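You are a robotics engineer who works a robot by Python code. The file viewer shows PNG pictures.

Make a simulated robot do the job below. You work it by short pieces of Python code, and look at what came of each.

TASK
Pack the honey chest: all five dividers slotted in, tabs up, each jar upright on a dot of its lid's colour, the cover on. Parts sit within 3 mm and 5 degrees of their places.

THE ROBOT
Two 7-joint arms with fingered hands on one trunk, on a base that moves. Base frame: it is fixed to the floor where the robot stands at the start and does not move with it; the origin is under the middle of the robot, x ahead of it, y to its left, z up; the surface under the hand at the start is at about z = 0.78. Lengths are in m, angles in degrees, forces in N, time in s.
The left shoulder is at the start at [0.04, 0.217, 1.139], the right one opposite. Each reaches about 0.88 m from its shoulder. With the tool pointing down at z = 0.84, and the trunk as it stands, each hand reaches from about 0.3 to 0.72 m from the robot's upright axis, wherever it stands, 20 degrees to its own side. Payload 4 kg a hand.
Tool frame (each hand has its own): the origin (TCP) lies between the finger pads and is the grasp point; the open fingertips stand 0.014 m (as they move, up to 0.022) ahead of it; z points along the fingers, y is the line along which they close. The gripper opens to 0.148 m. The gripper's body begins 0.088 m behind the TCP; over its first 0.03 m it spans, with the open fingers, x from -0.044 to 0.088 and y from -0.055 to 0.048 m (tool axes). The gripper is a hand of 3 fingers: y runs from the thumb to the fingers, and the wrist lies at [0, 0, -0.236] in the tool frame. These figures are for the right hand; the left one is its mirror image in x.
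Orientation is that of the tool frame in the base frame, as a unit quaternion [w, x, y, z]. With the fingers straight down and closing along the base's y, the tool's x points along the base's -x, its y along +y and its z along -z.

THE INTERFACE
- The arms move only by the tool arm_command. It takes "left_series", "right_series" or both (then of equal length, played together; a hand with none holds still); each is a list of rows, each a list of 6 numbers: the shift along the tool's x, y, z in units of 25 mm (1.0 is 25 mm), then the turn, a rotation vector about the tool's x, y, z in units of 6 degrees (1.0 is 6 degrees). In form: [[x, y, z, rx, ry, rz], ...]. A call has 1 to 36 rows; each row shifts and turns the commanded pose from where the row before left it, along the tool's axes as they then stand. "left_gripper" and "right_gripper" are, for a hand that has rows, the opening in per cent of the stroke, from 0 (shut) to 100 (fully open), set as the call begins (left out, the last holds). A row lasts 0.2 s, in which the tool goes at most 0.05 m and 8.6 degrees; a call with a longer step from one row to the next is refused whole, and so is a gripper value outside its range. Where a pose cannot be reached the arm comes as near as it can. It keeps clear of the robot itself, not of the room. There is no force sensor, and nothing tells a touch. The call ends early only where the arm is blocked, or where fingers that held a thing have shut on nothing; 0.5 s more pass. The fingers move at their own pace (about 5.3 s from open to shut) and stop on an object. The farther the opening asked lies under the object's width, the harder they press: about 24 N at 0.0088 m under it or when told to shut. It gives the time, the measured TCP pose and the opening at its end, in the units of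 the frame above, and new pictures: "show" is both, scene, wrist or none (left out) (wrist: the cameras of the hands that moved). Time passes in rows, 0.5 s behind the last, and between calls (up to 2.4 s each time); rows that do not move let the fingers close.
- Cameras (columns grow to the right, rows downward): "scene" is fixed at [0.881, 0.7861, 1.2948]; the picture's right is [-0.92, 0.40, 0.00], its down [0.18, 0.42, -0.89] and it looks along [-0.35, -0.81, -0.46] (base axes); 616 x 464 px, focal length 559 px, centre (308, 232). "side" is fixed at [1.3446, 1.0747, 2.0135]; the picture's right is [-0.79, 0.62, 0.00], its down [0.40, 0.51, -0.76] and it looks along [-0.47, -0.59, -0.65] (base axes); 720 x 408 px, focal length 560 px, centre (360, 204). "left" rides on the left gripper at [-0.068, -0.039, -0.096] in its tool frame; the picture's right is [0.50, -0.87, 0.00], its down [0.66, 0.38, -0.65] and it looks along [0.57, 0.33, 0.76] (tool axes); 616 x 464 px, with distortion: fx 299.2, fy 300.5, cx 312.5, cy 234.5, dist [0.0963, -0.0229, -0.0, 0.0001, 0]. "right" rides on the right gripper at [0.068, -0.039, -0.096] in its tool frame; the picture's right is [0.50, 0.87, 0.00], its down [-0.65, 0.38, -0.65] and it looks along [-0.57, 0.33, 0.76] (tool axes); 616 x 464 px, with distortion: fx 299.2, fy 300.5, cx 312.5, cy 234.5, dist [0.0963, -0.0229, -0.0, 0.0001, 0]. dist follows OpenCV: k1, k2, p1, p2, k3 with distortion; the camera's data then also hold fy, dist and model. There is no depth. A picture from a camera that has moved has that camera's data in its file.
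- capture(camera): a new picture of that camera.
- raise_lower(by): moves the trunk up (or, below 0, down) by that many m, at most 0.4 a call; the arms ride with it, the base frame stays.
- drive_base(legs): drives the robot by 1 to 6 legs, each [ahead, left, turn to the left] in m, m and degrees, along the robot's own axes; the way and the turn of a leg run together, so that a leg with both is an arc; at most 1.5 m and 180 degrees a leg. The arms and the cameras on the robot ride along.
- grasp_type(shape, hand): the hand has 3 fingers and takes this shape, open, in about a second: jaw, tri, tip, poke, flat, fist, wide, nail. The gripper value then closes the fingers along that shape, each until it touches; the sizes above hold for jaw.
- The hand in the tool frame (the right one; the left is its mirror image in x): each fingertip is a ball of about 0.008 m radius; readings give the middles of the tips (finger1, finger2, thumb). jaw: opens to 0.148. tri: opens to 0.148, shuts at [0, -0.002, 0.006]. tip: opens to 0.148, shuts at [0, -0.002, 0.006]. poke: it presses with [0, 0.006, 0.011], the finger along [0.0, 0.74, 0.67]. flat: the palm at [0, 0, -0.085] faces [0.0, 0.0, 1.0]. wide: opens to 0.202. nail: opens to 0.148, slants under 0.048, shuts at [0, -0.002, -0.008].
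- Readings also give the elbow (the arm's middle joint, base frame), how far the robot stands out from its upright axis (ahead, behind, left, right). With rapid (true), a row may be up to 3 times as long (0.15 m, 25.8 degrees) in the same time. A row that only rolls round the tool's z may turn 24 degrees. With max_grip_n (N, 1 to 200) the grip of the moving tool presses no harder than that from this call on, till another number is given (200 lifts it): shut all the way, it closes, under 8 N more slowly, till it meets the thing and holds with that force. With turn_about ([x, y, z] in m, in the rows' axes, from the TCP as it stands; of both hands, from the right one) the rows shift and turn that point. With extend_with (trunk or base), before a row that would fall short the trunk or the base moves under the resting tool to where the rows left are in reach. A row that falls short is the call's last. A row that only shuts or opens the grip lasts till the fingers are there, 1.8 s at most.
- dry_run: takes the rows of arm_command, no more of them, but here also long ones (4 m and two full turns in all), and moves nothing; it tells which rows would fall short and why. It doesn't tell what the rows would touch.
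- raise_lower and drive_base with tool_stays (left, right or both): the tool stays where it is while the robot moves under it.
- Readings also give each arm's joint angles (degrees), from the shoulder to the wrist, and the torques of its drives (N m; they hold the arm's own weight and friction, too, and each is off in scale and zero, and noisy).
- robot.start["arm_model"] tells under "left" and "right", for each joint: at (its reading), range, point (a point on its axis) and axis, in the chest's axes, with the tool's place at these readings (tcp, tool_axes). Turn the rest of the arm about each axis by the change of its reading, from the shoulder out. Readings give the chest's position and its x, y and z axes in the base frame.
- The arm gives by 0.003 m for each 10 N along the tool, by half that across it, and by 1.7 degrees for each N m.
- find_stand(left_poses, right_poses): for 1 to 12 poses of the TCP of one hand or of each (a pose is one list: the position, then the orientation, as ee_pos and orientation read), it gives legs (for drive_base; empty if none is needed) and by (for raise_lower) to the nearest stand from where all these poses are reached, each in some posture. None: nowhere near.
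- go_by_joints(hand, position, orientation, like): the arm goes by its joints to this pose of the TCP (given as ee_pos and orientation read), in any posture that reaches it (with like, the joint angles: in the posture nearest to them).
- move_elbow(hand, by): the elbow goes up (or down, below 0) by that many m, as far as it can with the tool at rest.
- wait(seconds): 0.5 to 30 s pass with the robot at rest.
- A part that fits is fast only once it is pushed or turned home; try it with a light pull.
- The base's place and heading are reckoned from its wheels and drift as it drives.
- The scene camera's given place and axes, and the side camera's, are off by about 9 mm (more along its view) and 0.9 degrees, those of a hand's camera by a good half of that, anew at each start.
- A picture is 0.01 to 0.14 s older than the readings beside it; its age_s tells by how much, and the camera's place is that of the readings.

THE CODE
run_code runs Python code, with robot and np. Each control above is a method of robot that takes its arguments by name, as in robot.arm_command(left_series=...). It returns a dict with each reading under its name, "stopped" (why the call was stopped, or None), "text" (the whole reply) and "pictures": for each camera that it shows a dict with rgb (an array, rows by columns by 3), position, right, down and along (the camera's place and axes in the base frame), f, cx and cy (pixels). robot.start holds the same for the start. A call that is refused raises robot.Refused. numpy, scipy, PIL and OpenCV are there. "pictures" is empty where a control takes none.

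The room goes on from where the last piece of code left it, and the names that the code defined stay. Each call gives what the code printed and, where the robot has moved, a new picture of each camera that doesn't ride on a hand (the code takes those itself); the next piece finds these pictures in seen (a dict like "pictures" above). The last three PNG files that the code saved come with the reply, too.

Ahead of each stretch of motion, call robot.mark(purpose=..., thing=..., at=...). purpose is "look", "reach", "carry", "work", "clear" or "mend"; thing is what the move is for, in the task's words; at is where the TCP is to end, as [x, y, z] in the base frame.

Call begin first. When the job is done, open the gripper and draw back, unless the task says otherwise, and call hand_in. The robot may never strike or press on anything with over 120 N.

Request:
begin()

```text
The code runs in /workdir/runs/start0.
time: 0.0
left_ee_pos: [0.5341, 0.305, 1.0441]
left_orientation: [-0.001, 0.0, 1.0, 0.0]
left_width: 0.1481
left_shape: jaw
left_fingertips: [[-0.0715, 0.0416, 0.0059], [0.0706, 0.0405, 0.0056], [-0.0002, -0.0819, 0.0055]]
left_joint angles: [112.5, 45.4, -100.3, 85.3, -115.8, 119.7, -91.3]
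left_joint torques: [17.19, -4.43, 7.21, -2.51, -0.16, -0.12, 0.18]
left_elbow: [0.3002, 0.4565, 1.241]
right_ee_pos: [0.4322, -0.132, 1.0823]
right_orientation: [0.0, 0.0, 1.0, 0.0]
right_width: 0.1478
right_shape: jaw
right_fingertips: [[0.0715, 0.0413, 0.0059], [-0.0701, 0.0412, 0.0059], [-0.0004, -0.082, 0.0059]]
right_joint angles: [106.9, 32.7, -78.5, 107.4, -118.4, 132.4, 120.3]
right_joint torques: [18.17, -2.39, 5.26, -3.59, -0.27, -0.02, -0.18]
right_elbow: [0.3495, -0.3888, 1.241]
trunk travel left (down, up): [-0.31, 0.196]
robot x, y, heading: [-0.0018, 0.0032, -0.0]
stands out: [0.629, 0.276, 0.529, 0.455]
chest position: [0.0067, -0.0002, 1.1382]
chest axes: [[1.0, 0.0, -0.0047], [0.0, 1.0, -0.0006], [0.0047, 0.0006, 1.0]]
at 0 s; pictures: scene, side
```

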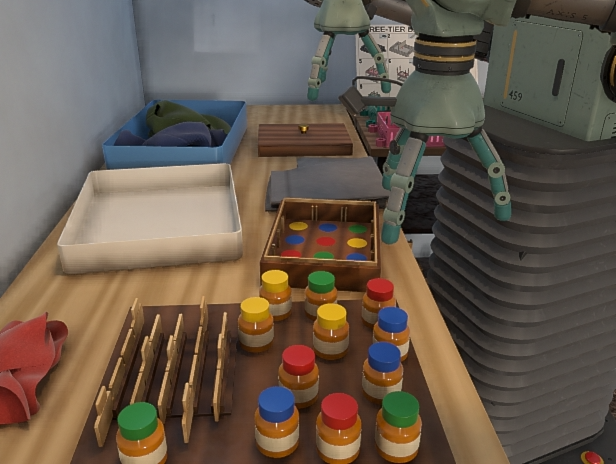

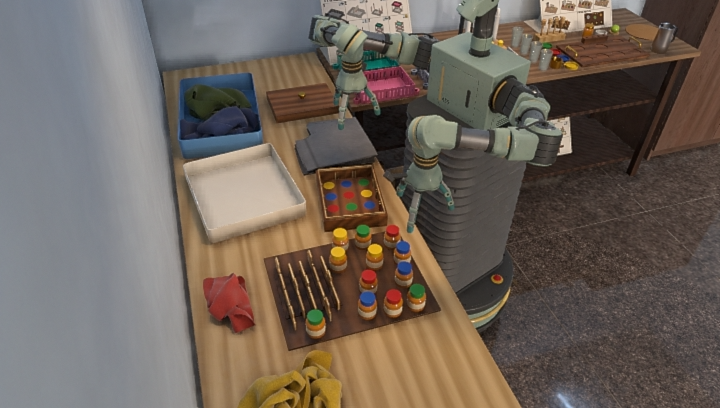

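```python
import numpy as np, cv2, json
from PIL import Image
print(robot.start.keys())
print(robot.start['arm_model'])
P={}
for c in ['scene','side','left','right']:
    r=robot.capture(camera=c)
    P[c]=r['pictures'][c]
    print(c,{k:v for k,v in P[c].items() if k!='rgb'})
def sv(n,a,s=1,box=None):
    if box is not None: a=a[box[1]:box[3],box[0]:box[2]]
    im=Image.fromarray(np.ascontiguousarray(a).astype(np.uint8))
    if s!=1: im=im.resize((int(im.width*s),int(im.height*s)),Image.BICUBIC)
    im.save(n)
sv('a.png',P['scene']['rgb'],2);sv('b.png',P['left']['rgb'],2);sv('c.png',P['right']['rgb'],2)
```

```text
dict_keys(['stopped', 'text', 'time', 'left_ee_pos', 'left_orientation', 'left_width', 'left_shape', 'left_fingertips', 'left_joint angles', 'left_joint torques', 'left_elbow', 'right_ee_pos', 'right_orientation', 'right_width', 'right_shape', 'right_fingertips', 'right_joint angles', 'right_joint torques', 'right_elbow', 'trunk travel left (down, up)', 'robot x, y, heading', 'stands out', 'chest position', 'chest axes', 'pictures', 'arm_model'])
{'left': {'at': [112.45, 45.39, -100.25, 85.33, -115.76, 119.73, -91.27], 'range': [[-66.0, 170.0], [-23.0, 147.0], [-147.0, 147.0], [2.0, 144.0], [-164.0, 164.0], [-164.0, 164.0], [-172.0, 172.0]], 'point': [[0.0347, 0.1458, 0.0011], [0.0347, 0.2159, 0.0011], [0.1057, 0.2939, 0.0309], [0.2928, 0.4551, 0.1035], [0.3785, 0.422, 0.1227], [0.523, 0.3029, 0.1469], [0.5235, 0.3029, 0.0919]], 'axis': [[0.0, -1.0, -0.0006], [-0.3862, -0.0005, 0.9224], [-0.6478, -0.7118, -0.2716], [0.2632, 0.1255, -0.9566], [-0.7653, 0.6309, -0.1277], [-0.0236, 0.8654, 0.5005], [-0.0083, -0.0005, 1.0]], 'slides': [False, False, False, False, False, False, False], 'tcp': [0.525, 0.303, -0.0888], 'tool_axes': [[-1.0, -0.0003, -0.0083], [-0.0003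, 1.0, 0.0005], [0.0083, 0.0005, -1.0]]}, 'right': {'at': [106.92, 32.66, -78.46, 107.43, -118.36, 132.37, 120.28], 'range': [[-66.0, 170.0], [-23.0, 147.0], [-147.0, 147.0], [2.0, 144.0], [-164.0, 164.0], [-164.0, 164.0], [-172.0, 172.0]], 'point': [[0.0347, -0.147, 0.0009], [0.0347, -0.2172, 0.0009], [0.1228, -0.2763, 0.0281], [0.3419, -0.3895, 0.102], [0.3854, -0.3133, 0.1352], [0.4202, -0.1341, 0.1838], [0.4207, -0.1341, 0.1288]], 'axis': [[0.0, -1.0, -0.0006], [0.2954, 0.0005, -0.9554], [0.8044, -0.5397, 0.2484], [-0.3926, -0.169, 0.904], [0.1845, 0.9485, 0.2574], [-0.4329, 0.748, -0.5031], [0.008, 0.0008, -1.0]], 'slides': [False, False, False, False, False, False, False], 'tcp': [0.4221, -0.1339, -0.0519], 'tool_axes': [[-1.0, -0.0003, -0.008], [-0.0003, 1.0, 0.0008], [0.008, 0.0008, -1.0]]}}
scene {'position': array([0.881 , 0.7861, 1.2948]), 'right': array([-0.9185,  0.3954,  0.    ]), 'down': array([ 0.1826,  0.4243, -0.8869]), 'along': array([-0.3507, -0.8147, -0.4619]), 'f': 559.3, 'cx': 308.0, 'cy': 232.0, 'age_s': 0.113}
side {'position': array([1.3446, 1.0747, 2.0135]), 'right': array([-0.7855,  0.6189,  0.    ]), 'down': array([ 0.4043,  0.5131, -0.7572]), 'along': array([-0.4686, -0.5947, -0.6532]), 'f': 560.5, 'cx': 360.0, 'cy': 204.0, 'age_s': 0.141}
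left {'position': array([0.6027, 0.264 , 1.1378]), 'right': array([-0.5009, -0.8656, -0.0009]), 'down': array([-0.6545,  0.378 ,  0.6548]), 'along': array([-0.5664,  0.3286, -0.7559]), 'f': 299.2, 'cx': 312.5, 'cy': 234.5, 'fy': 300.5, 'dist': array([ 0.0963, -0.0229, -0.    ,  0.0001,  0.    ]), 'model': 'radial', 'age_s': 0.141}
right {'position': array([ 0.3628, -0.1725,  1.1778]), 'right': array([-0.5006,  0.8656, -0.0016]), 'down': array([0.6558, 0.3806, 0.652 ]), 'along': array([ 0.565 ,  0.3253, -0.7583]), 'f': 299.2, 'cx': 312.5, 'cy': 234.5, 'fy': 300.5, 'dist': array([ 0.0963, -0.0229, -0.    ,  0.0001,  0.    ]), 'model': 'radial', 'age_s': 0.116}
at 0 s; pictures: a.png, b.png, c.png
```

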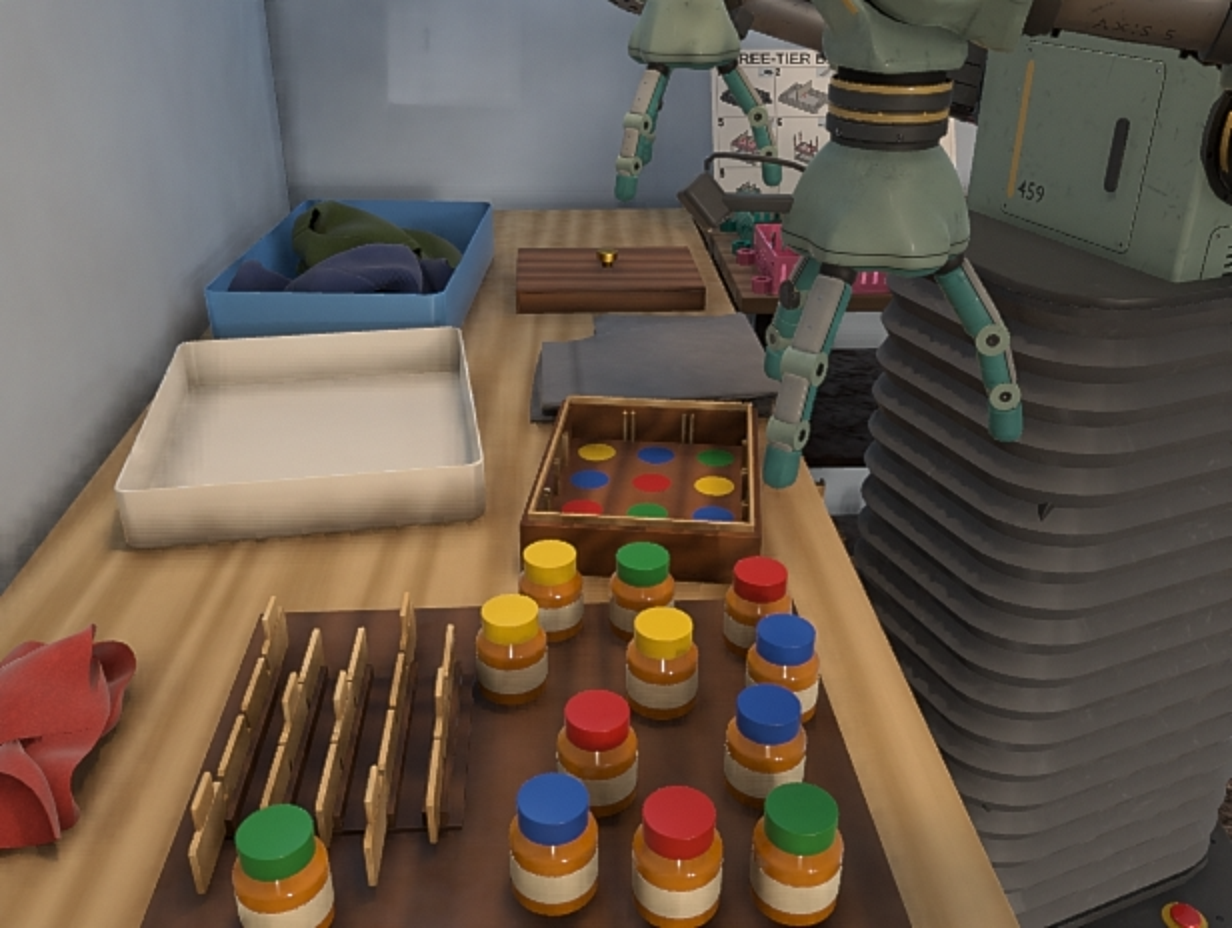

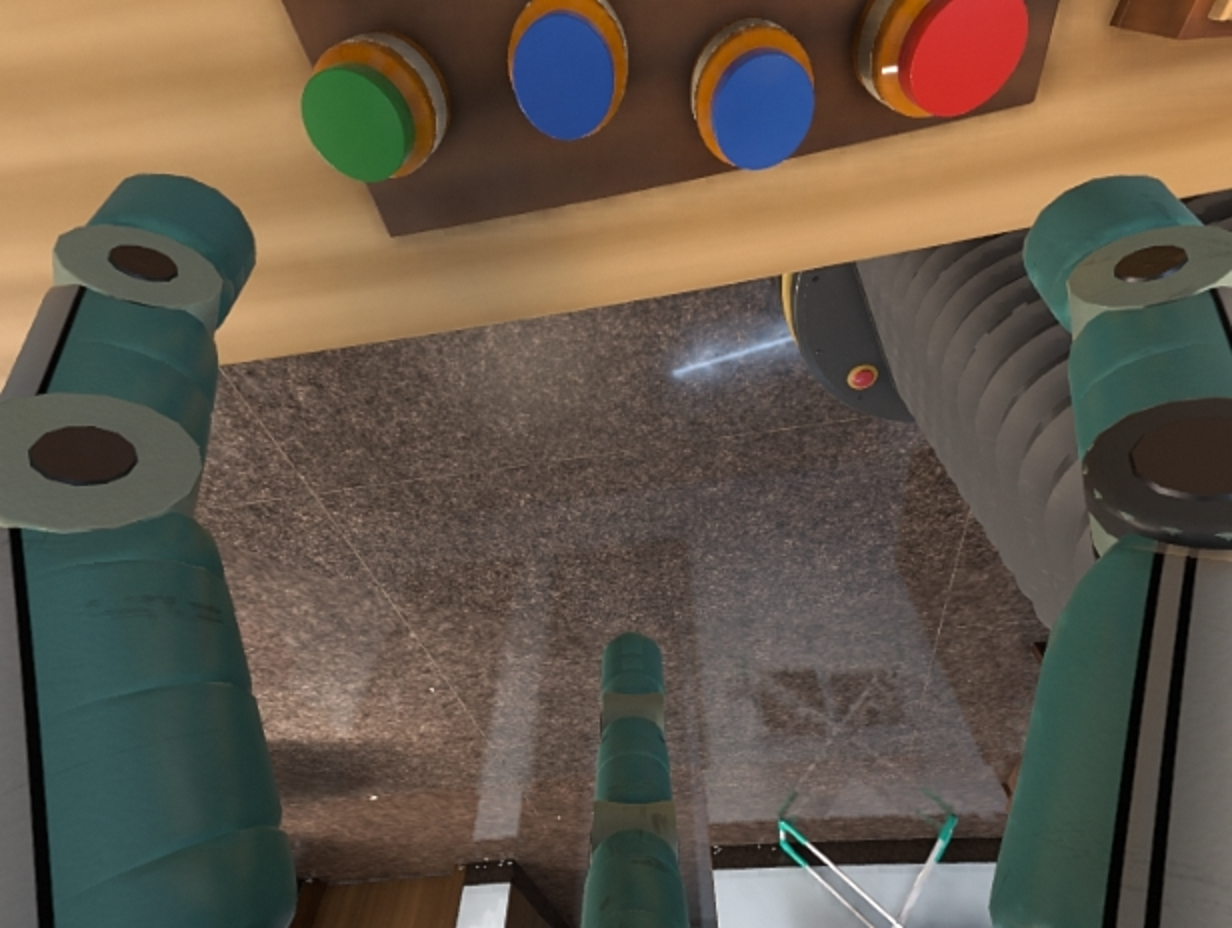

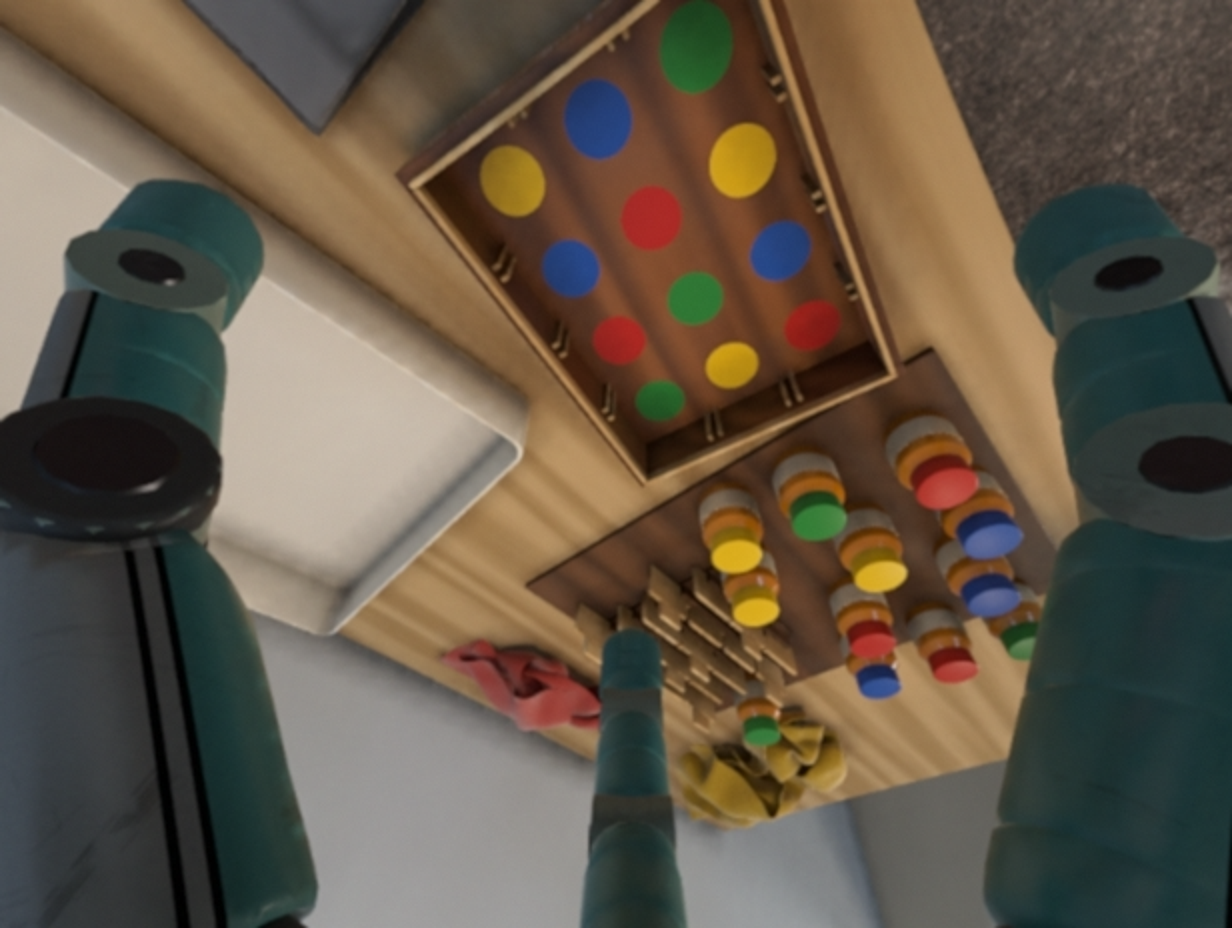

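```python
def avg(c,n=6):
    ims=[robot.capture(camera=c)['pictures'][c] for _ in range(n)]
    d=dict(ims[-1]); d['rgb']=np.mean([i['rgb'].astype(float) for i in ims],0)
    return d
a=robot.capture(camera='scene')['pictures']['scene']['rgb'].astype(float)
print(np.abs(a-P['scene']['rgb']).mean())
for c in P: P[c]=avg(c)
P0=dict(P)
sv('a.png',P['scene']['rgb'],7,(85,285,255,455));sv('b.png',P['side']['rgb'],6,(255,155,445,355));sv('c.png',P['scene']['rgb'],7,(245,185,405,305))
```

```text
0.7992412580235856
at 0 s; pictures: a.png, b.png, c.png
```

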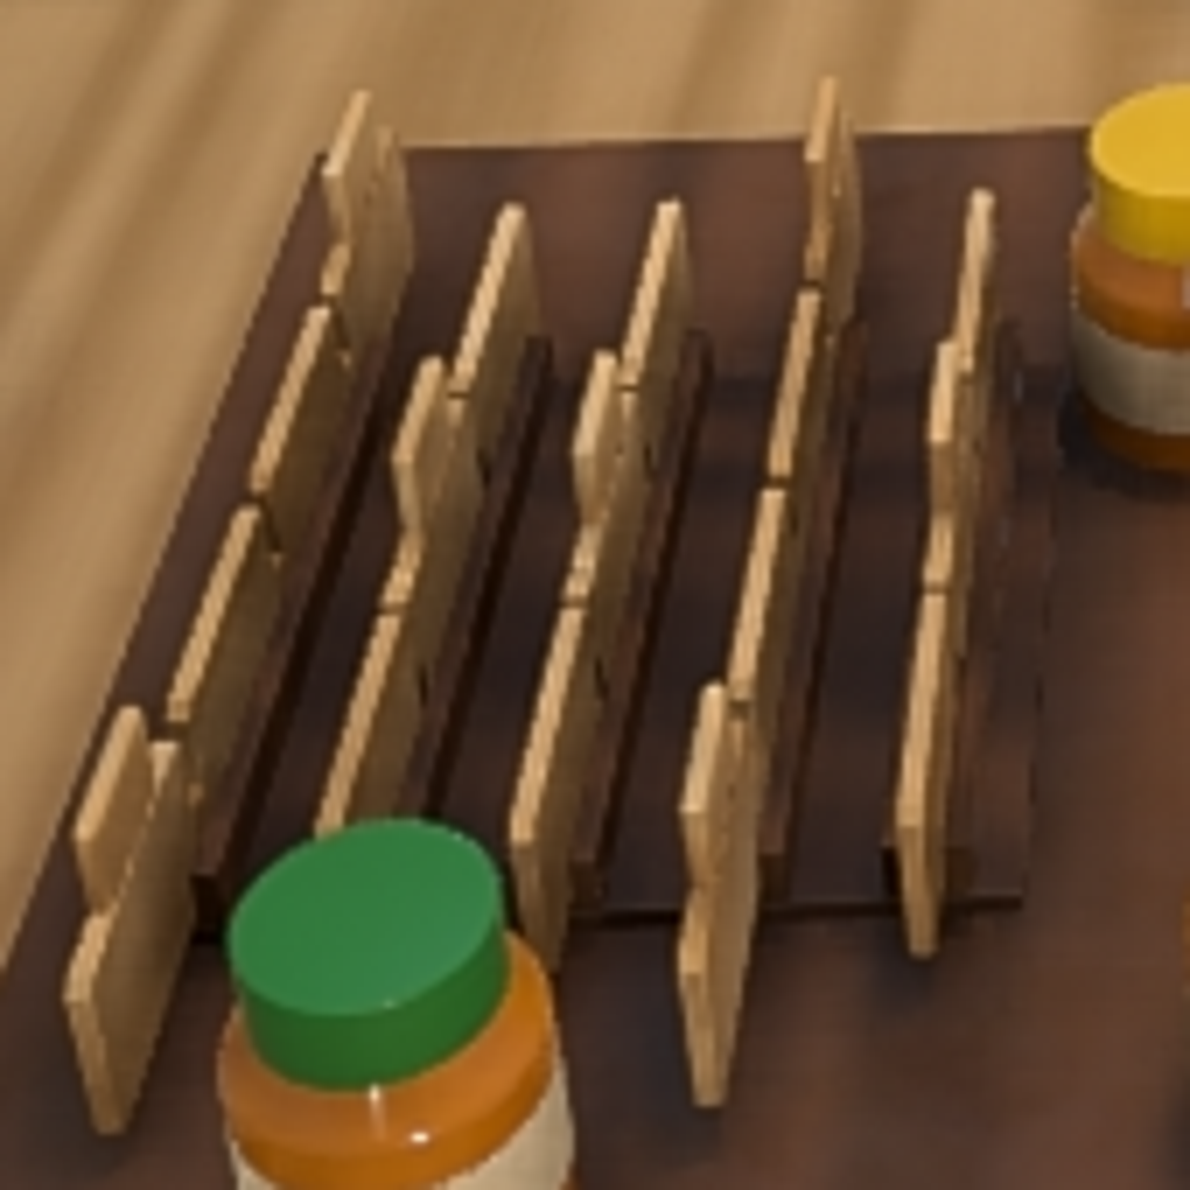

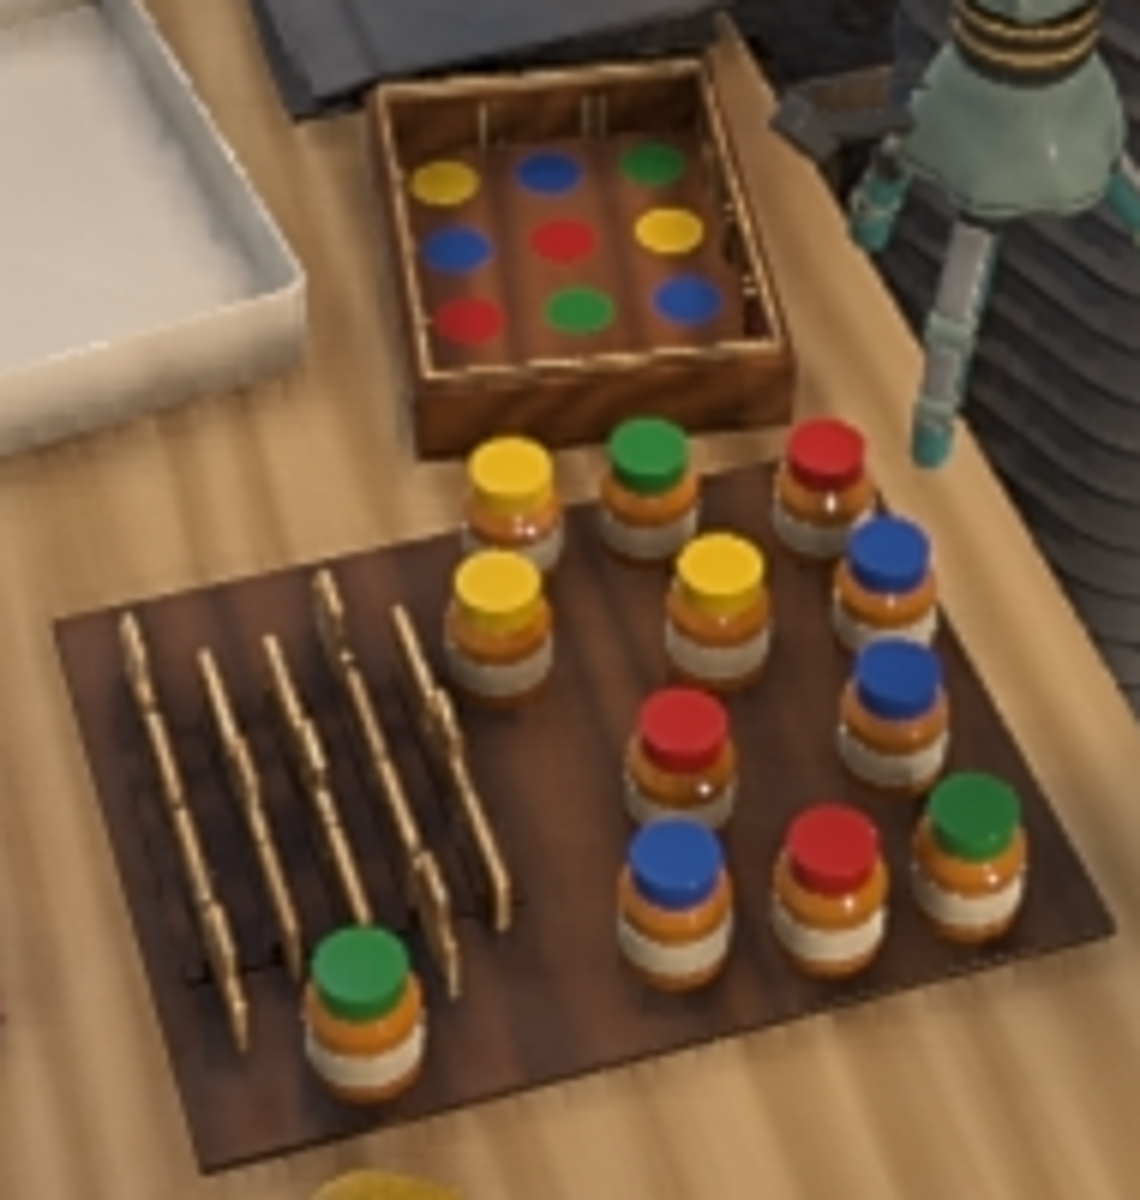

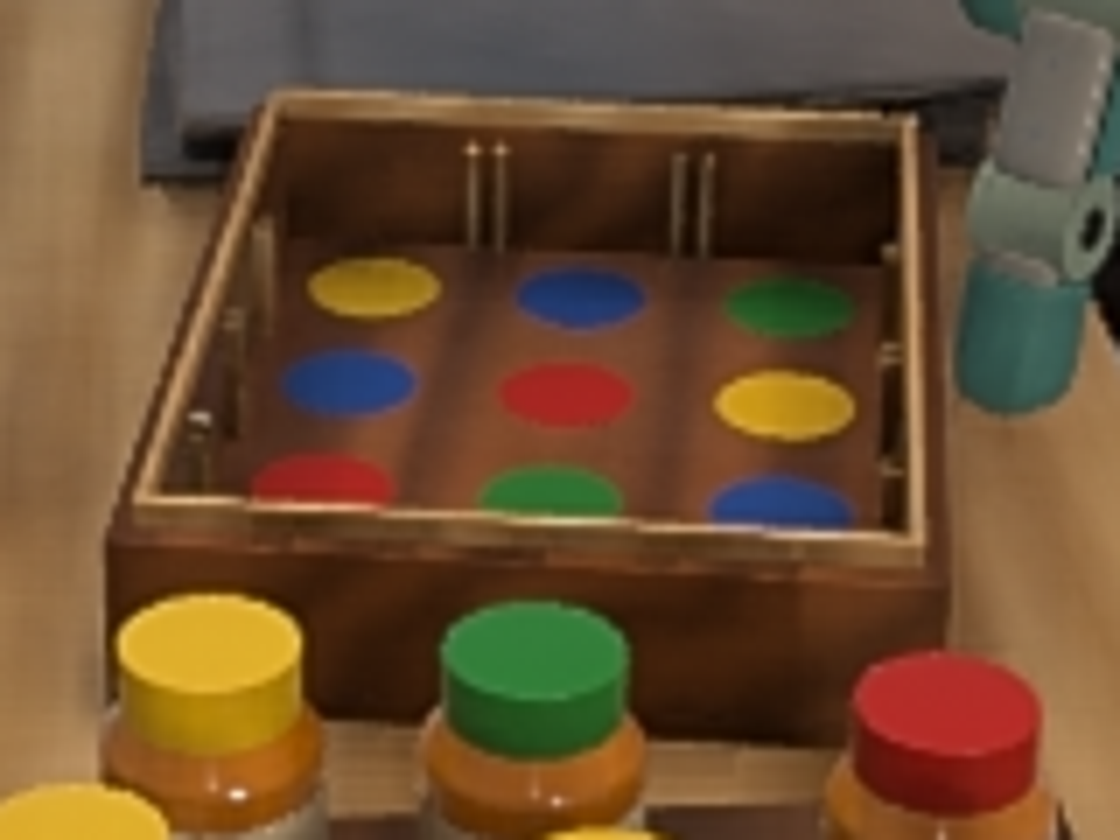

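```python
from scipy.spatial.transform import Rotation as Rot
from scipy.optimize import least_squares
from scipy import ndimage as ndi
np.set_printoptions(precision=4,suppress=True,linewidth=160)
def camR(c):
    M=np.array([c['right'],c['down'],c['along']]); u,s,vt=np.linalg.svd(M); return u@vt
def proj(c,X):
    X=np.asarray(X,float); p=(X-c['position'])@camR(c).T
    x=p[...,0]/p[...,2]; y=p[...,1]/p[...,2]
    if 'dist' in c:
        k1,k2,p1,p2,k3=c['dist']; r2=x*x+y*y; g=1+k1*r2+k2*r2*r2+k3*r2**3
        x,y=x*g+2*p1*x*y+p2*(r2+2*x*x), y*g+p1*(r2+2*y*y)+2*p2*x*y
    return np.stack([c['f']*x+c['cx'],c.get('fy',c['f'])*y+c['cy']],-1)
def ray(c,uv):
    uv=np.asarray(uv,float)
    xd=(uv[...,0]-c['cx'])/c['f']; yd=(uv[...,1]-c['cy'])/c.get('fy',c['f']); x,y=xd,yd
    if 'dist' in c:
        k1,k2,p1,p2,k3=c['dist']
        for _ in range(30):
            r2=x*x+y*y; g=1+k1*r2+k2*r2*r2
            x=(xd-2*p1*x*y-p2*(r2+2*x*x))/g; y=(yd-p1*(r2+2*y*y)-2*p2*x*y)/g
    d=np.stack([x,y,np.ones_like(x)],-1)@camR(c)
    return d/np.linalg.norm(d,axis=-1,keepdims=True)
def onz(c,uv,z):
    d=ray(c,uv); t=(z-c['position'][2])/d[...,2]; return c['position']+d*t[...,None] if d.ndim>1 else c['position']+d*t
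def tri(obs):
    A=np.zeros((3,3));b=np.zeros(3)
    for c,uv in obs:
        d=ray(c,uv); M=np.eye(3)-np.outer(d,d); A+=M; b+=M@c['position']
    X=np.linalg.solve(A,b); return X,[np.round(proj(c,X)-uv,1) for c,uv in obs]
def masks(rgb):
    hsv=cv2.cvtColor(np.clip(rgb,0,255).astype(np.uint8),cv2.COLOR_RGB2HSV).astype(int);h,s,v=hsv[...,0],hsv[...,1],hsv[...,2]
    return {'R':((h<4)|(h>172))&(s>150)&(v>100),'G':(h>50)&(h<80)&(s>110)&(v>60),'B':(h>105)&(h<125)&(s>120)&(v>90),'Y':(h>20)&(h<32)&(s>170)&(v>120)}
for c in P:
    for k,m in masks(P[c]['rgb']).items():
        l,n=ndi.label(m)
        for i in range(1,n+1):
            ys,xs=np.nonzero(l==i)
            if len(xs)>35: print(c,k,len(xs),np.round([xs.mean(),ys.mean()],1),onz(P[c],[xs.mean(),ys.mean()],.785)[:2])
sv('a.png',P['right']['rgb'],4,(180,0,480,260));sv('b.png',P['right']['rgb'],5,(270,195,540,385));sv('c.png',P['scene']['rgb'],5,(220,260,440,464))
```

```text
scene R 110 [325.7 240.8] [ 0.4774 -0.066 ]
scene R 89 [290.8 252.8] [ 0.5558 -0.0494]
scene R 405 [380.  287.8] [0.4635 0.1179]
scene R 2543 [ 27.3 354.2] [0.9977 0.0706]
scene R 778 [298.2 358.7] [0.6555 0.2281]
scene R 177 [ 12.2 386.3] [1.0148 0.1318]
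scene R 1036 [338.9 409.5] [0.6454 0.3348]
scene R 420 [  7.9 410.1] [1.0181 0.1755]
scene R 112 [592.6 457.5] [0.4178 0.5109]
scene G 69 [357.  228.8] [ 0.3988 -0.087 ]
scene G 72 [323.6 255. ] [ 0.5038 -0.018 ]
scene G 417 [321.2 281.1] [0.5444 0.0606]
scene G 961 [400.3 408.2] [0.5752 0.3627]
scene G 1104 [137.4 420.2] [0.8749 0.2547]
scene B 39 [147.8 106.2] [ 0.6309 -1.2014]
scene B 38 [206.6 103.2] [ 0.4333 -1.1611]
scene B 72 [235.3 106.2] [ 0.3517 -1.0818]
scene B 133 [131.2 125.6] [ 0.7159 -0.9878]
scene B 86 [111.7 139.4] [ 0.7863 -0.8704]
scene B 64 [327.2 227.8] [ 0.4514 -0.1148]
scene B 95 [294.5 239.1] [ 0.5296 -0.0962]
scene B 79 [356.2 256.6] [0.4518 0.0106]
scene B 534 [392.8 318.9] [0.4886 0.2005]
scene B 660 [384.8 355.7] [0.5429 0.2697]
scene B 950 [276.4 403.3] [0.7123 0.2948]
scene Y 79 [298.6 225.9] [ 0.5009 -0.1449]
scene Y 100 [356.3 242.4] [ 0.4265 -0.0371]
scene Y 438 [274.9 280.6] [0.6158 0.0284]
scene Y 536 [254.9 309. ] [0.6729 0.0931]
scene Y 575 [331.5 315.5] [0.5704 0.156 ]
side R 71 [388.   71.7] [-0.2176 -0.6988]
side R 46 [348.5 194.6] [ 0.4638 -0.1068]
side R 57 [332.5 208. ] [ 0.5478 -0.0844]
side R 87 [392.1 230.1] [0.4617 0.1193]
side R 144 [368.3 275.5] [0.6423 0.2227]
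side R 1188 [231.9 303.6] [1.0059 0.0688]
side R 88 [207.7 284.3] [ 1.0265 -0.0372]
side R 159 [393.2 295.2] [0.6335 0.3237]
side G 40 [351.1 206.3] [ 0.4938 -0.053 ]
side G 99 [362.6 229.9] [0.5348 0.0605]
side G 137 [416.8 289.9] [0.5681 0.3507]
side G 153 [314.8 316.3] [0.8496 0.2477]
side B 118 [236.3  78.4] [ 0.3643 -1.0751]
side B 173 [207.   80.5] [ 0.4774 -1.1401]
side B 98 [181.2 100.3] [ 0.6435 -1.0492]
side B 38 [330.5 196.1] [ 0.5166 -0.1386]
side B 42 [369.1 204.6] [ 0.4411 -0.0224]
side B 97 [402.8 246.6] [0.484  0.1957]
side B 112 [404.3 267. ] [0.5371 0.2623]
side B 142 [367.3 297.9] [0.6973 0.2862]
side Y 61 [571.6  65.4] [-0.9363 -0.2121]
side Y 40 [366.1 193. ] [ 0.411  -0.0765]
side Y 116 [339.8 232.9] [0.6001 0.0266]
side Y 133 [374.6 249.5] [0.5602 0.1517]
side Y 121 [337.8 252.8] [0.6572 0.0931]
side Y 262 [278.4 382.4] [1.0348 0.3582]
side Y 255 [329.6 392.5] [0.9521 0.4579]
side Y 175 [276.7 398.7] [1.061  0.3928]
side Y 102 [245.7 402.9] [1.1247 0.3567]
left R 2782 [481.8  26.6] [0.4818 0.1502]
left R 38 [432.1 188.8] [0.3279 0.2358]
left G 2249 [178.1  61.3] [0.6064 0.4195]
left B 2390 [281.3  37.7] [0.5719 0.3173]
left B 2199 [381.1  54.9] [0.5098 0.2385]
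right R 700 [325.2 108.6] [ 0.4674 -0.0943]
right R 466 [405.8 162.2] [0.4726 0.0431]
right R 453 [308.9 169.7] [ 0.551  -0.0704]
right R 476 [472.2 242.5] [0.5328 0.2436]
right R 271 [435.2 319.7] [0.7338 0.3564]
right R 41 [242.  324.5] [ 0.9711 -0.0081]
right R 181 [475.5 333.5] [0.7261 0.4708]
right R 43 [257.6 333.5] [0.9881 0.0378]
right R 448 [280.7 347.9] [1.0196 0.1144]
right R 38 [290.9 360.4] [1.0618 0.1651]
right G 1205 [347.6  22.9] [ 0.384  -0.1184]
right G 487 [347.1 148.7] [ 0.4969 -0.0405]
right G 314 [329.5 199.9] [ 0.5803 -0.0166]
right G 440 [408.3 258.4] [0.617  0.1772]
right G 49 [510.3 318. ] [0.646  0.4831]
right G 167 [380.1 365.5] [0.9634 0.3832]
right B 937 [298.6  59.3] [ 0.438  -0.1479]
right B 602 [389.8 124.9] [ 0.4432 -0.0107]
right B 566 [285.  133.8] [ 0.5213 -0.1239]
right B 133 [499.2 265.7] [0.5489 0.3294]
right B 150 [438.9 342.5] [0.7985 0.4307]
right Y 854 [370.7  80. ] [ 0.4139 -0.0644]
right Y 721 [257.   90.4] [ 0.4914 -0.1762]
right Y 409 [365.6 182.1] [0.5264 0.0131]
right Y 437 [367.2 275.4] [0.6926 0.1406]
right Y 386 [438.3 285.6] [0.6454 0.2784]
right Y 351 [377.3 303.6] [0.7538 0.2124]
right Y 36 [395.1 366. ] [0.9443 0.4183]
right Y 47 [390.9 382.8] [1.0265 0.4708]
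right Y 53 [411.8 383.8] [0.9997 0.5242]
right Y 334 [363.6 395.1] [1.1343 0.4531]
at 0 s; pictures: a.png, b.png, c.png
```

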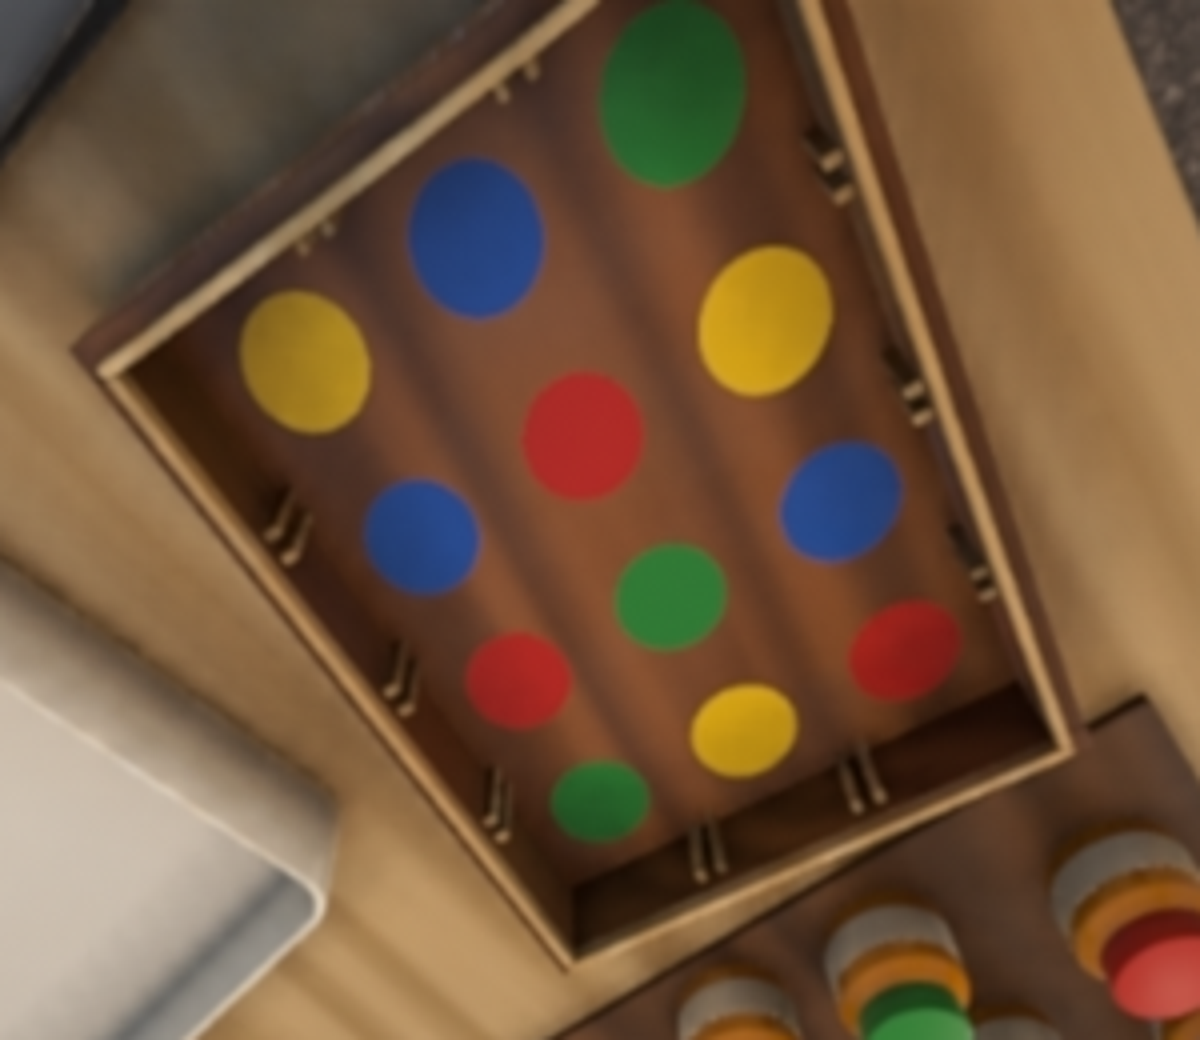

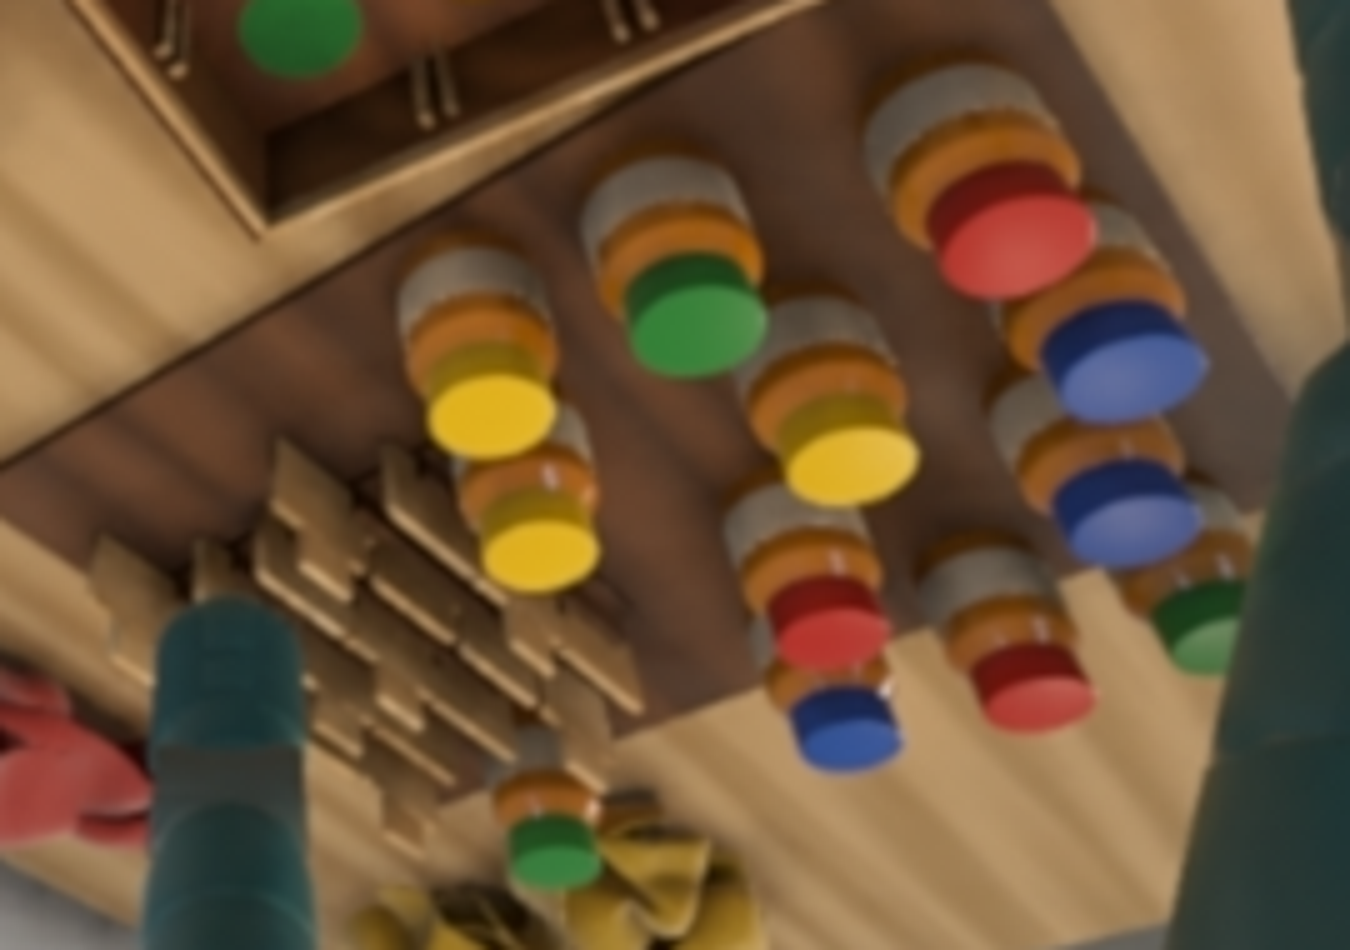

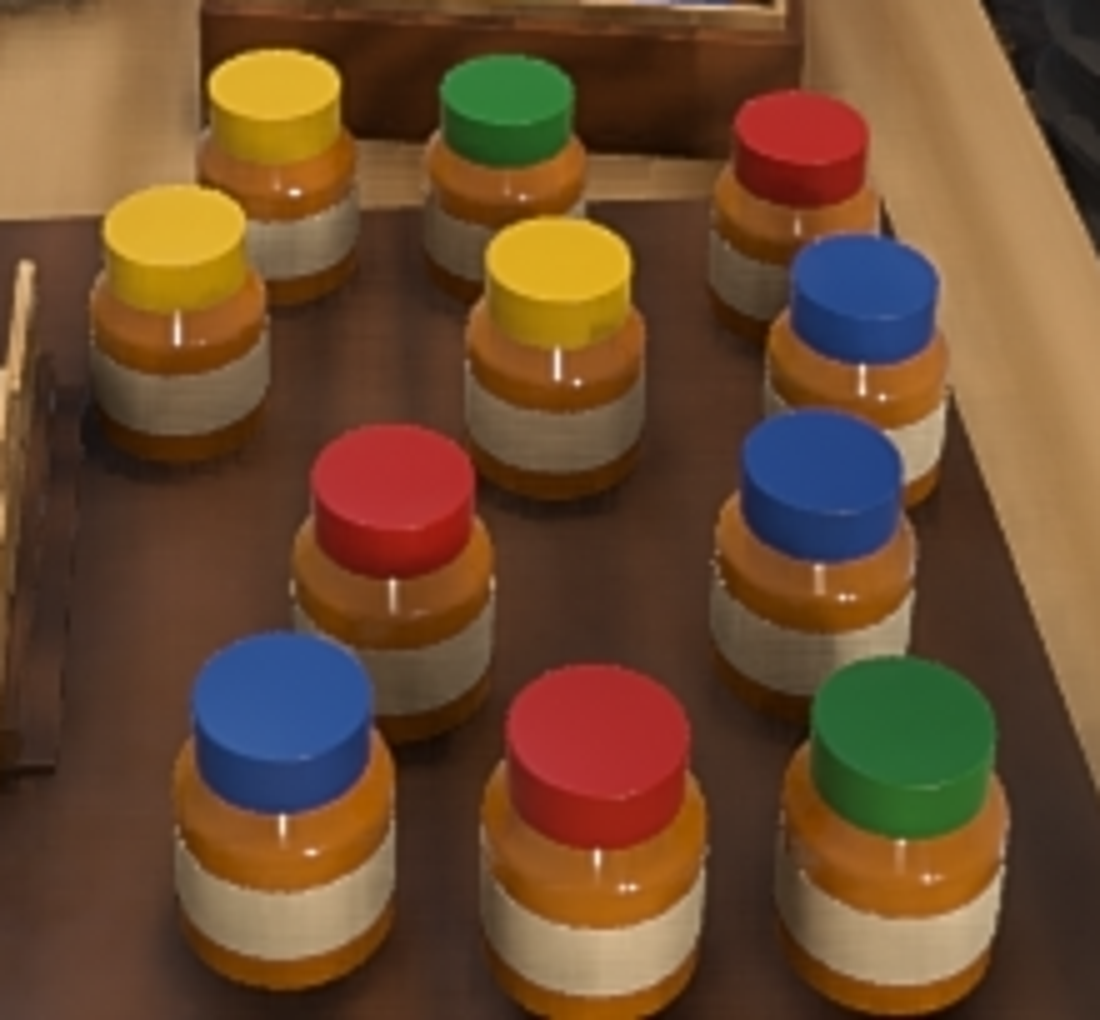

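```python
def Z(d,s,o): return {k:np.array(o)+np.array(v)/s for k,v in d.items()}
O={}
O['scene']=Z(dict(Y1=(275,86),G1=(508,92),R1=(801,129),Y2=(175,226),Y3=(559,258),B1=(865,277),R2=(393,473),B2=(823,457),B3=(283,695),R3=(598,728),G2=(904,723)),5,(220,260))
O['scene'].update(Z(dict(G3=(366,916)),7,(85,285)))
O['scene'].update(Z(dict(d02=(374,288),d01=(580,298),d00=(789,307),d12=(349,383),d11=(566,395),d10=(785,406)),7,(245,185)))
O['side']=Z(dict(Y1=(510,468),G1=(649,447),R1=(826,448),Y2=(497,581),Y3=(720,564),B1=(889,548),R2=(683,720),B2=(899,671),B3=(676,853),R3=(833,841),G2=(975,807),G3=(360,964),
 d02=(445,183),d01=(549,173),d00=(652,164),d12=(457,250),d11=(563,240),d10=(669,231),d22=(469,320),d21=(579,310),d20=(687,300)),6,(255,155))
O['right']=Z(dict(Y1=(491,415),G1=(698,330),R1=(1017,247),Y2=(540,555),Y3=(851,465),B1=(1131,378),R2=(832,635),B2=(1135,529),B3=(850,743),R3=(1040,703),G3=(556,867)),5,(270,195))
O['right'].update({k:np.array(v)+.5 for k,v in dict(d00=(347.6,22.9),d01=(298.6,59.3),d02=(256.2,90.2),d10=(370.7,80),d11=(325.2,108.6),d12=(285,133.8),d20=(389.8,124.9),d21=(347.1,148.7),d22=(308.9,169.7),d30=(405.8,162.2),d31=(365.6,182.1),d32=(329.5,199.9)).items()})
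O['left']=Z(dict(G2=(355,124),B2=(563,77),B1=(765,112)),2,(0,0))
names=sorted(set(sum([list(o) for o in O.values()],[])))
for n in names:
    ob=[(P[c],O[c][n]) for c in O if n in O[c]]
    if len(ob)>1: print(n,*tri(ob))
def corr(c,p):
    d=dict(c); R=camR(c); d['position']=c['position']+p[:3]@R
    R2=Rot.from_rotvec(p[3:6]).as_matrix().T@R
    d['right'],d['down'],d['along']=R2; return d
JN=[n for n in names if n[0]!='d']
def dotpos(ch,i,j):
    x,y,z,a,pi,pj=ch; ex=np.array([np.cos(a),np.sin(a),0]); ey=np.array([-np.sin(a),np.cos(a),0])
    return np.array([x,y,z])+ex*(j-1)*pj+ey*(i-1.5)*pi
cams=['scene','side','left','right']
def unpack(x):
    C={c:x[6*i:6*i+6] for i,c in enumerate(cams)}; ch=x[24:30]; zl=x[30]; J={n:np.r_[x[31+2*i:33+2*i],zl] for i,n in enumerate(JN)}; return C,ch,J
def res(x):
    C,ch,J=unpack(x); r=[]
    for c in cams:
        cc=corr(P[c],C[c])
        for n,uv in O[c].items():
            X=J[n] if n in J else dotpos(ch,int(n[1]),int(n[2])); r+=list((proj(cc,X)-uv)/.35)
        k=1 if c in('scene','side') else .55
        r+=list(C[c][:3]/(.006*k))+list(C[c][3:]/(.01*k))
    return np.array(r)
x0=np.r_[np.zeros(24),.48,-.067,.785,-.48,.061,.061,.85,np.concatenate([onz(P['scene'],O['scene'][n],.85)[:2] for n in JN])]
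s=least_squares(res,x0); C,ch,J=unpack(s.x); print(np.std(s.fun)); print(C); print(ch,np.degrees(ch[3])); print(J)
print(np.sqrt(np.diag(np.linalg.inv(s.jac.T@s.jac)))[24:35])
PC={c:corr(P[c],C[c]) for c in cams}
```

```text
B1 [0.5262 0.2474 0.8465] [array([-3.1, -7.7]), array([1.6, 1.6]), array([-2.3, -3.2]), array([-6.6,  1.8])]
B2 [0.577  0.3117 0.8468] [array([-3.4, -7.1]), array([1.7, 1.8]), array([-1.9, -2.4]), array([-3.8,  2.4])]
B3 [0.7292 0.3358 0.8474] [array([-3.1, -8.1]), array([2.1, 2.8]), array([-0.7, -1. ])]
G1 [0.5776 0.1243 0.8472] [array([-2.4, -6.5]), array([1.6, 2.9]), array([-0.4, -1.7])]
G2 [0.6043 0.3944 0.8416] [array([-4., -7.]), array([1.8, 2.8]), array([2.2, 1.1])]
G3 [0.8748 0.3005 0.8479] [array([-1.8, -8.7]), array([2.2, 3.2]), array([-1. , -0.8])]
R1 [0.5066 0.179  0.8469] [array([-2.5, -5.9]), array([1.8, 2.5]), array([-1.1, -1.4])]
R2 [0.6776 0.276  0.8473] [array([-2.6, -7. ]), array([1.9, 2.6]), array([-0.8, -1.1])]
R3 [0.6696 0.3737 0.8479] [array([-3.4, -7.8]), array([2.3, 2.6]), array([-1. , -0.8])]
Y1 [0.6415 0.0932 0.8472] [array([-2.3, -6.5]), array([1.5, 2.9]), array([-0.4, -1.7])]
Y2 [0.6932 0.1527 0.8478] [array([-2.3, -6.9]), array([1.7, 2.9]), array([-0.6, -1.5])]
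Y3 [0.6012 0.2099 0.8478] [array([-2.7, -6.7]), array([1.8, 2.7]), array([-0.7, -1.4])]
d00 [ 0.3828 -0.1189  0.7776] [array([-1.3, -4.8]), array([1.1, 3. ]), array([-0.9, -3. ])]
d01 [ 0.4369 -0.1486  0.7783] [array([-1.3, -5.1]), array([0.9, 3.2]), array([-0.4, -3.2])]
d02 [ 0.4907 -0.178   0.7791] [array([-1.4, -5.2]), array([0.8, 3.2]), array([-0.2, -3.1])]
d10 [ 0.4135 -0.0641  0.7787] [array([-1.5, -5.1]), array([1.3, 3. ]), array([-0.8, -2.3])]
d11 [ 0.467  -0.0943  0.7792] [array([-1.5, -5.3]), array([1.1, 3.1]), array([-0.5, -2.4])]
d12 [ 0.5207 -0.1241  0.7801] [array([-1.5, -5.4]), array([0.9, 3.1]), array([-0.1, -2.5])]
d20 [ 0.4439 -0.0136  0.7909] [array([ 0.7, -0.1]), array([-1.8,  0.7])]
d21 [ 0.4968 -0.0431  0.7915] [array([0.7, 0. ]), array([-1.6,  0.6])]
d22 [ 0.55   -0.0729  0.792 ] [array([0.8, 0.1]), array([-1.7,  0.6])]
0.46428233934340934
{'scene': array([-0.0046, -0.0055,  0.0035,  0.0117,  0.0006, -0.0034]), 'side': array([-0.0003,  0.0004, -0.0002, -0.0015,  0.0018, -0.0128]), 'left': array([-0.0028,  0.0012,  0.001 , -0.0015, -0.004 , -0.0041]), 'right': array([-0.0005, -0.0016, -0.0001, -0.0061, -0.0007, -0.0008])}
[ 0.4828 -0.0677  0.7887 -0.5024  0.0609  0.0609] -28.785266157238638
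{'B1': array([0.5271, 0.2477, 0.8533]), 'B2': array([0.5777, 0.3117, 0.8533]), 'B3': array([0.7286, 0.3346, 0.8533]), 'G1': array([0.5775, 0.1224, 0.8533]), 'G2': array([0.606 , 0.3955, 0.8533]), 'G3': array([0.8739, 0.3004, 0.8533]), 'R1': array([0.5063, 0.1758, 0.8533]), 'R2': array([0.6771, 0.2742, 0.8533]), 'R3': array([0.6687, 0.3713, 0.8533]), 'Y1': array([0.6413, 0.092 , 0.8533]), 'Y2': array([0.6928, 0.1517, 0.8533]), 'Y3': array([0.6007, 0.2077, 0.8533])}
[0.0025 0.0025 0.0031 0.0032 0.0003 0.0003 0.0027 0.0023 0.0022 0.0022 0.0022]
at 0 s; pictures: none, as the robot has not moved
```

```python
def Rz(a): return Rot.from_euler('z',a).as_matrix()
def toch(X): return (np.asarray(X)-np.r_[ch[:2],0])@Rz(ch[3])
def frch(p): return np.asarray(p,float)@Rz(ch[3]).T+np.r_[ch[:2],0]
sc=lambda u,v,s=7,o=(245,185):(PC['scene'],np.array(o)+np.array([u,v])/s)
sd=lambda u,v,s=6,o=(255,155):(PC['side'],np.array(o)+np.array([u,v])/s)
rt=lambda u,v,s=4,o=(180,0):(PC['right'],np.array(o)+np.array([u,v])/s)
for n,ob in dict(c1=[sc(275,92),sd(378,87),rt(98,372)],c2=[sc(135,500),sd(425,375),rt(570,967)],c3=[sc(922,543),sd(780,342),rt(1075,752)],c4=[sc(917,117),sd(703,61)],
  g1=[sc(473,148),rt(303,247)],g2=[sc(501,149),rt(328,228)],g3=[sc(680,158),rt(502,94)],g4=[sc(709,159),rt(532,70)],o1=[sc(250,105),rt(72,350)],o3=[sc(950,582),sd(793,355)],b3=[sc(940,752),sd(790,424)]).items():
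    X,e=tri(ob); print(n,toch(X),e)
d=lambda u,v:sc(u,v,7,(85,285)); r5=lambda u,v:rt(u,v,5,(270,195))
for n,ob in dict(S3a=[d(983,193),sd(398,608),r5(386,502)],S3b=[d(909,825),sd(505,893),r5(640,711)],S3t1=[d(948,345),r5(515,640)],S3t2=[d(940,440),r5(552,672)],
  L2t1=[d(828,80),sd(323,571),r5(302,563)],L2t2=[d(816,158),r5(350,599)],L2t3=[d(714,686),sd(422,855)],L2t4=[d(693,810),r5(603,788)],L2b=[d(690,975),sd(450,968)],L2a=[d(845,118),r5(273,506)],L2bb=[d(709,1105),sd(455,997)],
  S2a=[d(670,203),sd(270,637),r5(258,570)],S1a=[d(513,206),sd(204,651)],L1t1=[d(361,93),sd(127,616)],L1t3=[d(132,708),sd(212,905)],L1bb=[d(110,1133),sd(242,1048)]).items():
    X,e=tri(ob); print(n,X,e)
sv('a.png',P['scene']['rgb'],10,(248,110,368,170));sv('b.png',P['side']['rgb'],10,(255,70,355,135));sv('c.png',P['side']['rgb'],2)
```

```text
c1 [ 0.0942 -0.1241  0.8367] [array([-0.1, -0.3]), array([-0.1,  0.1]), array([ 0.4, -0.4])]
c2 [0.0944 0.1231 0.8357] [array([ 0. , -0.1]), array([0.1, 0.1]), array([-0.2,  0. ])]
c3 [-0.0938  0.1251  0.8362] [array([-0.1, -0.2]), array([0.3, 0.1]), array([-0.6,  0.1])]
c4 [-0.0953 -0.1216  0.8376] [array([-0.1,  0. ]), array([ 0., -0.])]
g1 [ 0.0342 -0.1179  0.8233] [array([0., 0.]), array([-0.,  0.])]
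g2 [ 0.0261 -0.1179  0.8234] [array([-0., -0.]), array([ 0.1, -0. ])]
g3 [-0.0264 -0.1178  0.823 ] [array([-0.2, -0. ]), array([ 0.5, -0.4])]
g4 [-0.0348 -0.1179  0.8231] [array([-0.3, -0. ]), array([ 0.5, -0.4])]
o1 [ 0.1016 -0.1306  0.8282] [array([0.4, 0.2]), array([-0.7,  0.5])]
o3 [-0.1012  0.1219  0.8235] [array([-0.1,  0. ]), array([ 0., -0.])]
b3 [-0.1011  0.1263  0.7781] [array([-0.3,  0.2]), array([ 0.2, -0.1])]
S3a [0.726  0.1124 0.8241] [array([0.1, 0.3]), array([-0.4, -0.2]), array([ 0.5, -0.1])]
S3b [0.788  0.2861 0.825 ] [array([-0.3,  1.2]), array([-0.2, -0.5]), array([ 0.3, -0. ])]
S3t1 [0.7517 0.1863 0.8444] [array([0.6, 0.2]), array([-0.3,  0.2])]
S3t2 [0.761  0.2124 0.8444] [array([0., 0.]), array([-0.,  0.])]
L2t1 [0.7511 0.0885 0.8447] [array([ 0.2, -0.1]), array([0. , 0.1]), array([-0.2,  0.1])]
L2t2 [0.7605 0.1161 0.8449] [array([0.1, 0. ]), array([-0.,  0.])]
L2t3 [0.8131 0.2596 0.843 ] [array([-0.3,  0.5]), array([ 0.1, -0.2])]
L2t4 [0.8219 0.2874 0.8438] [array([0.2, 0.1]), array([-0.1,  0.1])]
L2b [0.8291 0.303  0.8224] [array([-0.9,  2.1]), array([ 0.2, -0.9])]
L2a [0.7468 0.075  0.8261] [array([-0.6, -0.3]), array([ 0.4, -0.3])]
L2bb [0.8274 0.3027 0.7961] [array([ 0. , -0.1]), array([-0.,  0.])]
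S2a [0.7865 0.092  0.825 ] [array([0.4, 0.3]), array([-0.3, -0.1]), array([0.2, 0.1])]
S1a [0.8175 0.0837 0.8277] [array([-0.1,  0.1]), array([ 0., -0.])]
L1t1 [0.8419 0.0565 0.845 ] [array([-0.1,  0.2]), array([ 0. , -0.1])]
L1t3 [0.903  0.2273 0.8434] [array([-0.1,  0.3]), array([ 0. , -0.1])]
L1bb [0.9173 0.2675 0.7937] [array([ 0.2, -0.6]), array([-0. ,  0.3])]
at 0 s; pictures: a.png, b.png, c.png
```

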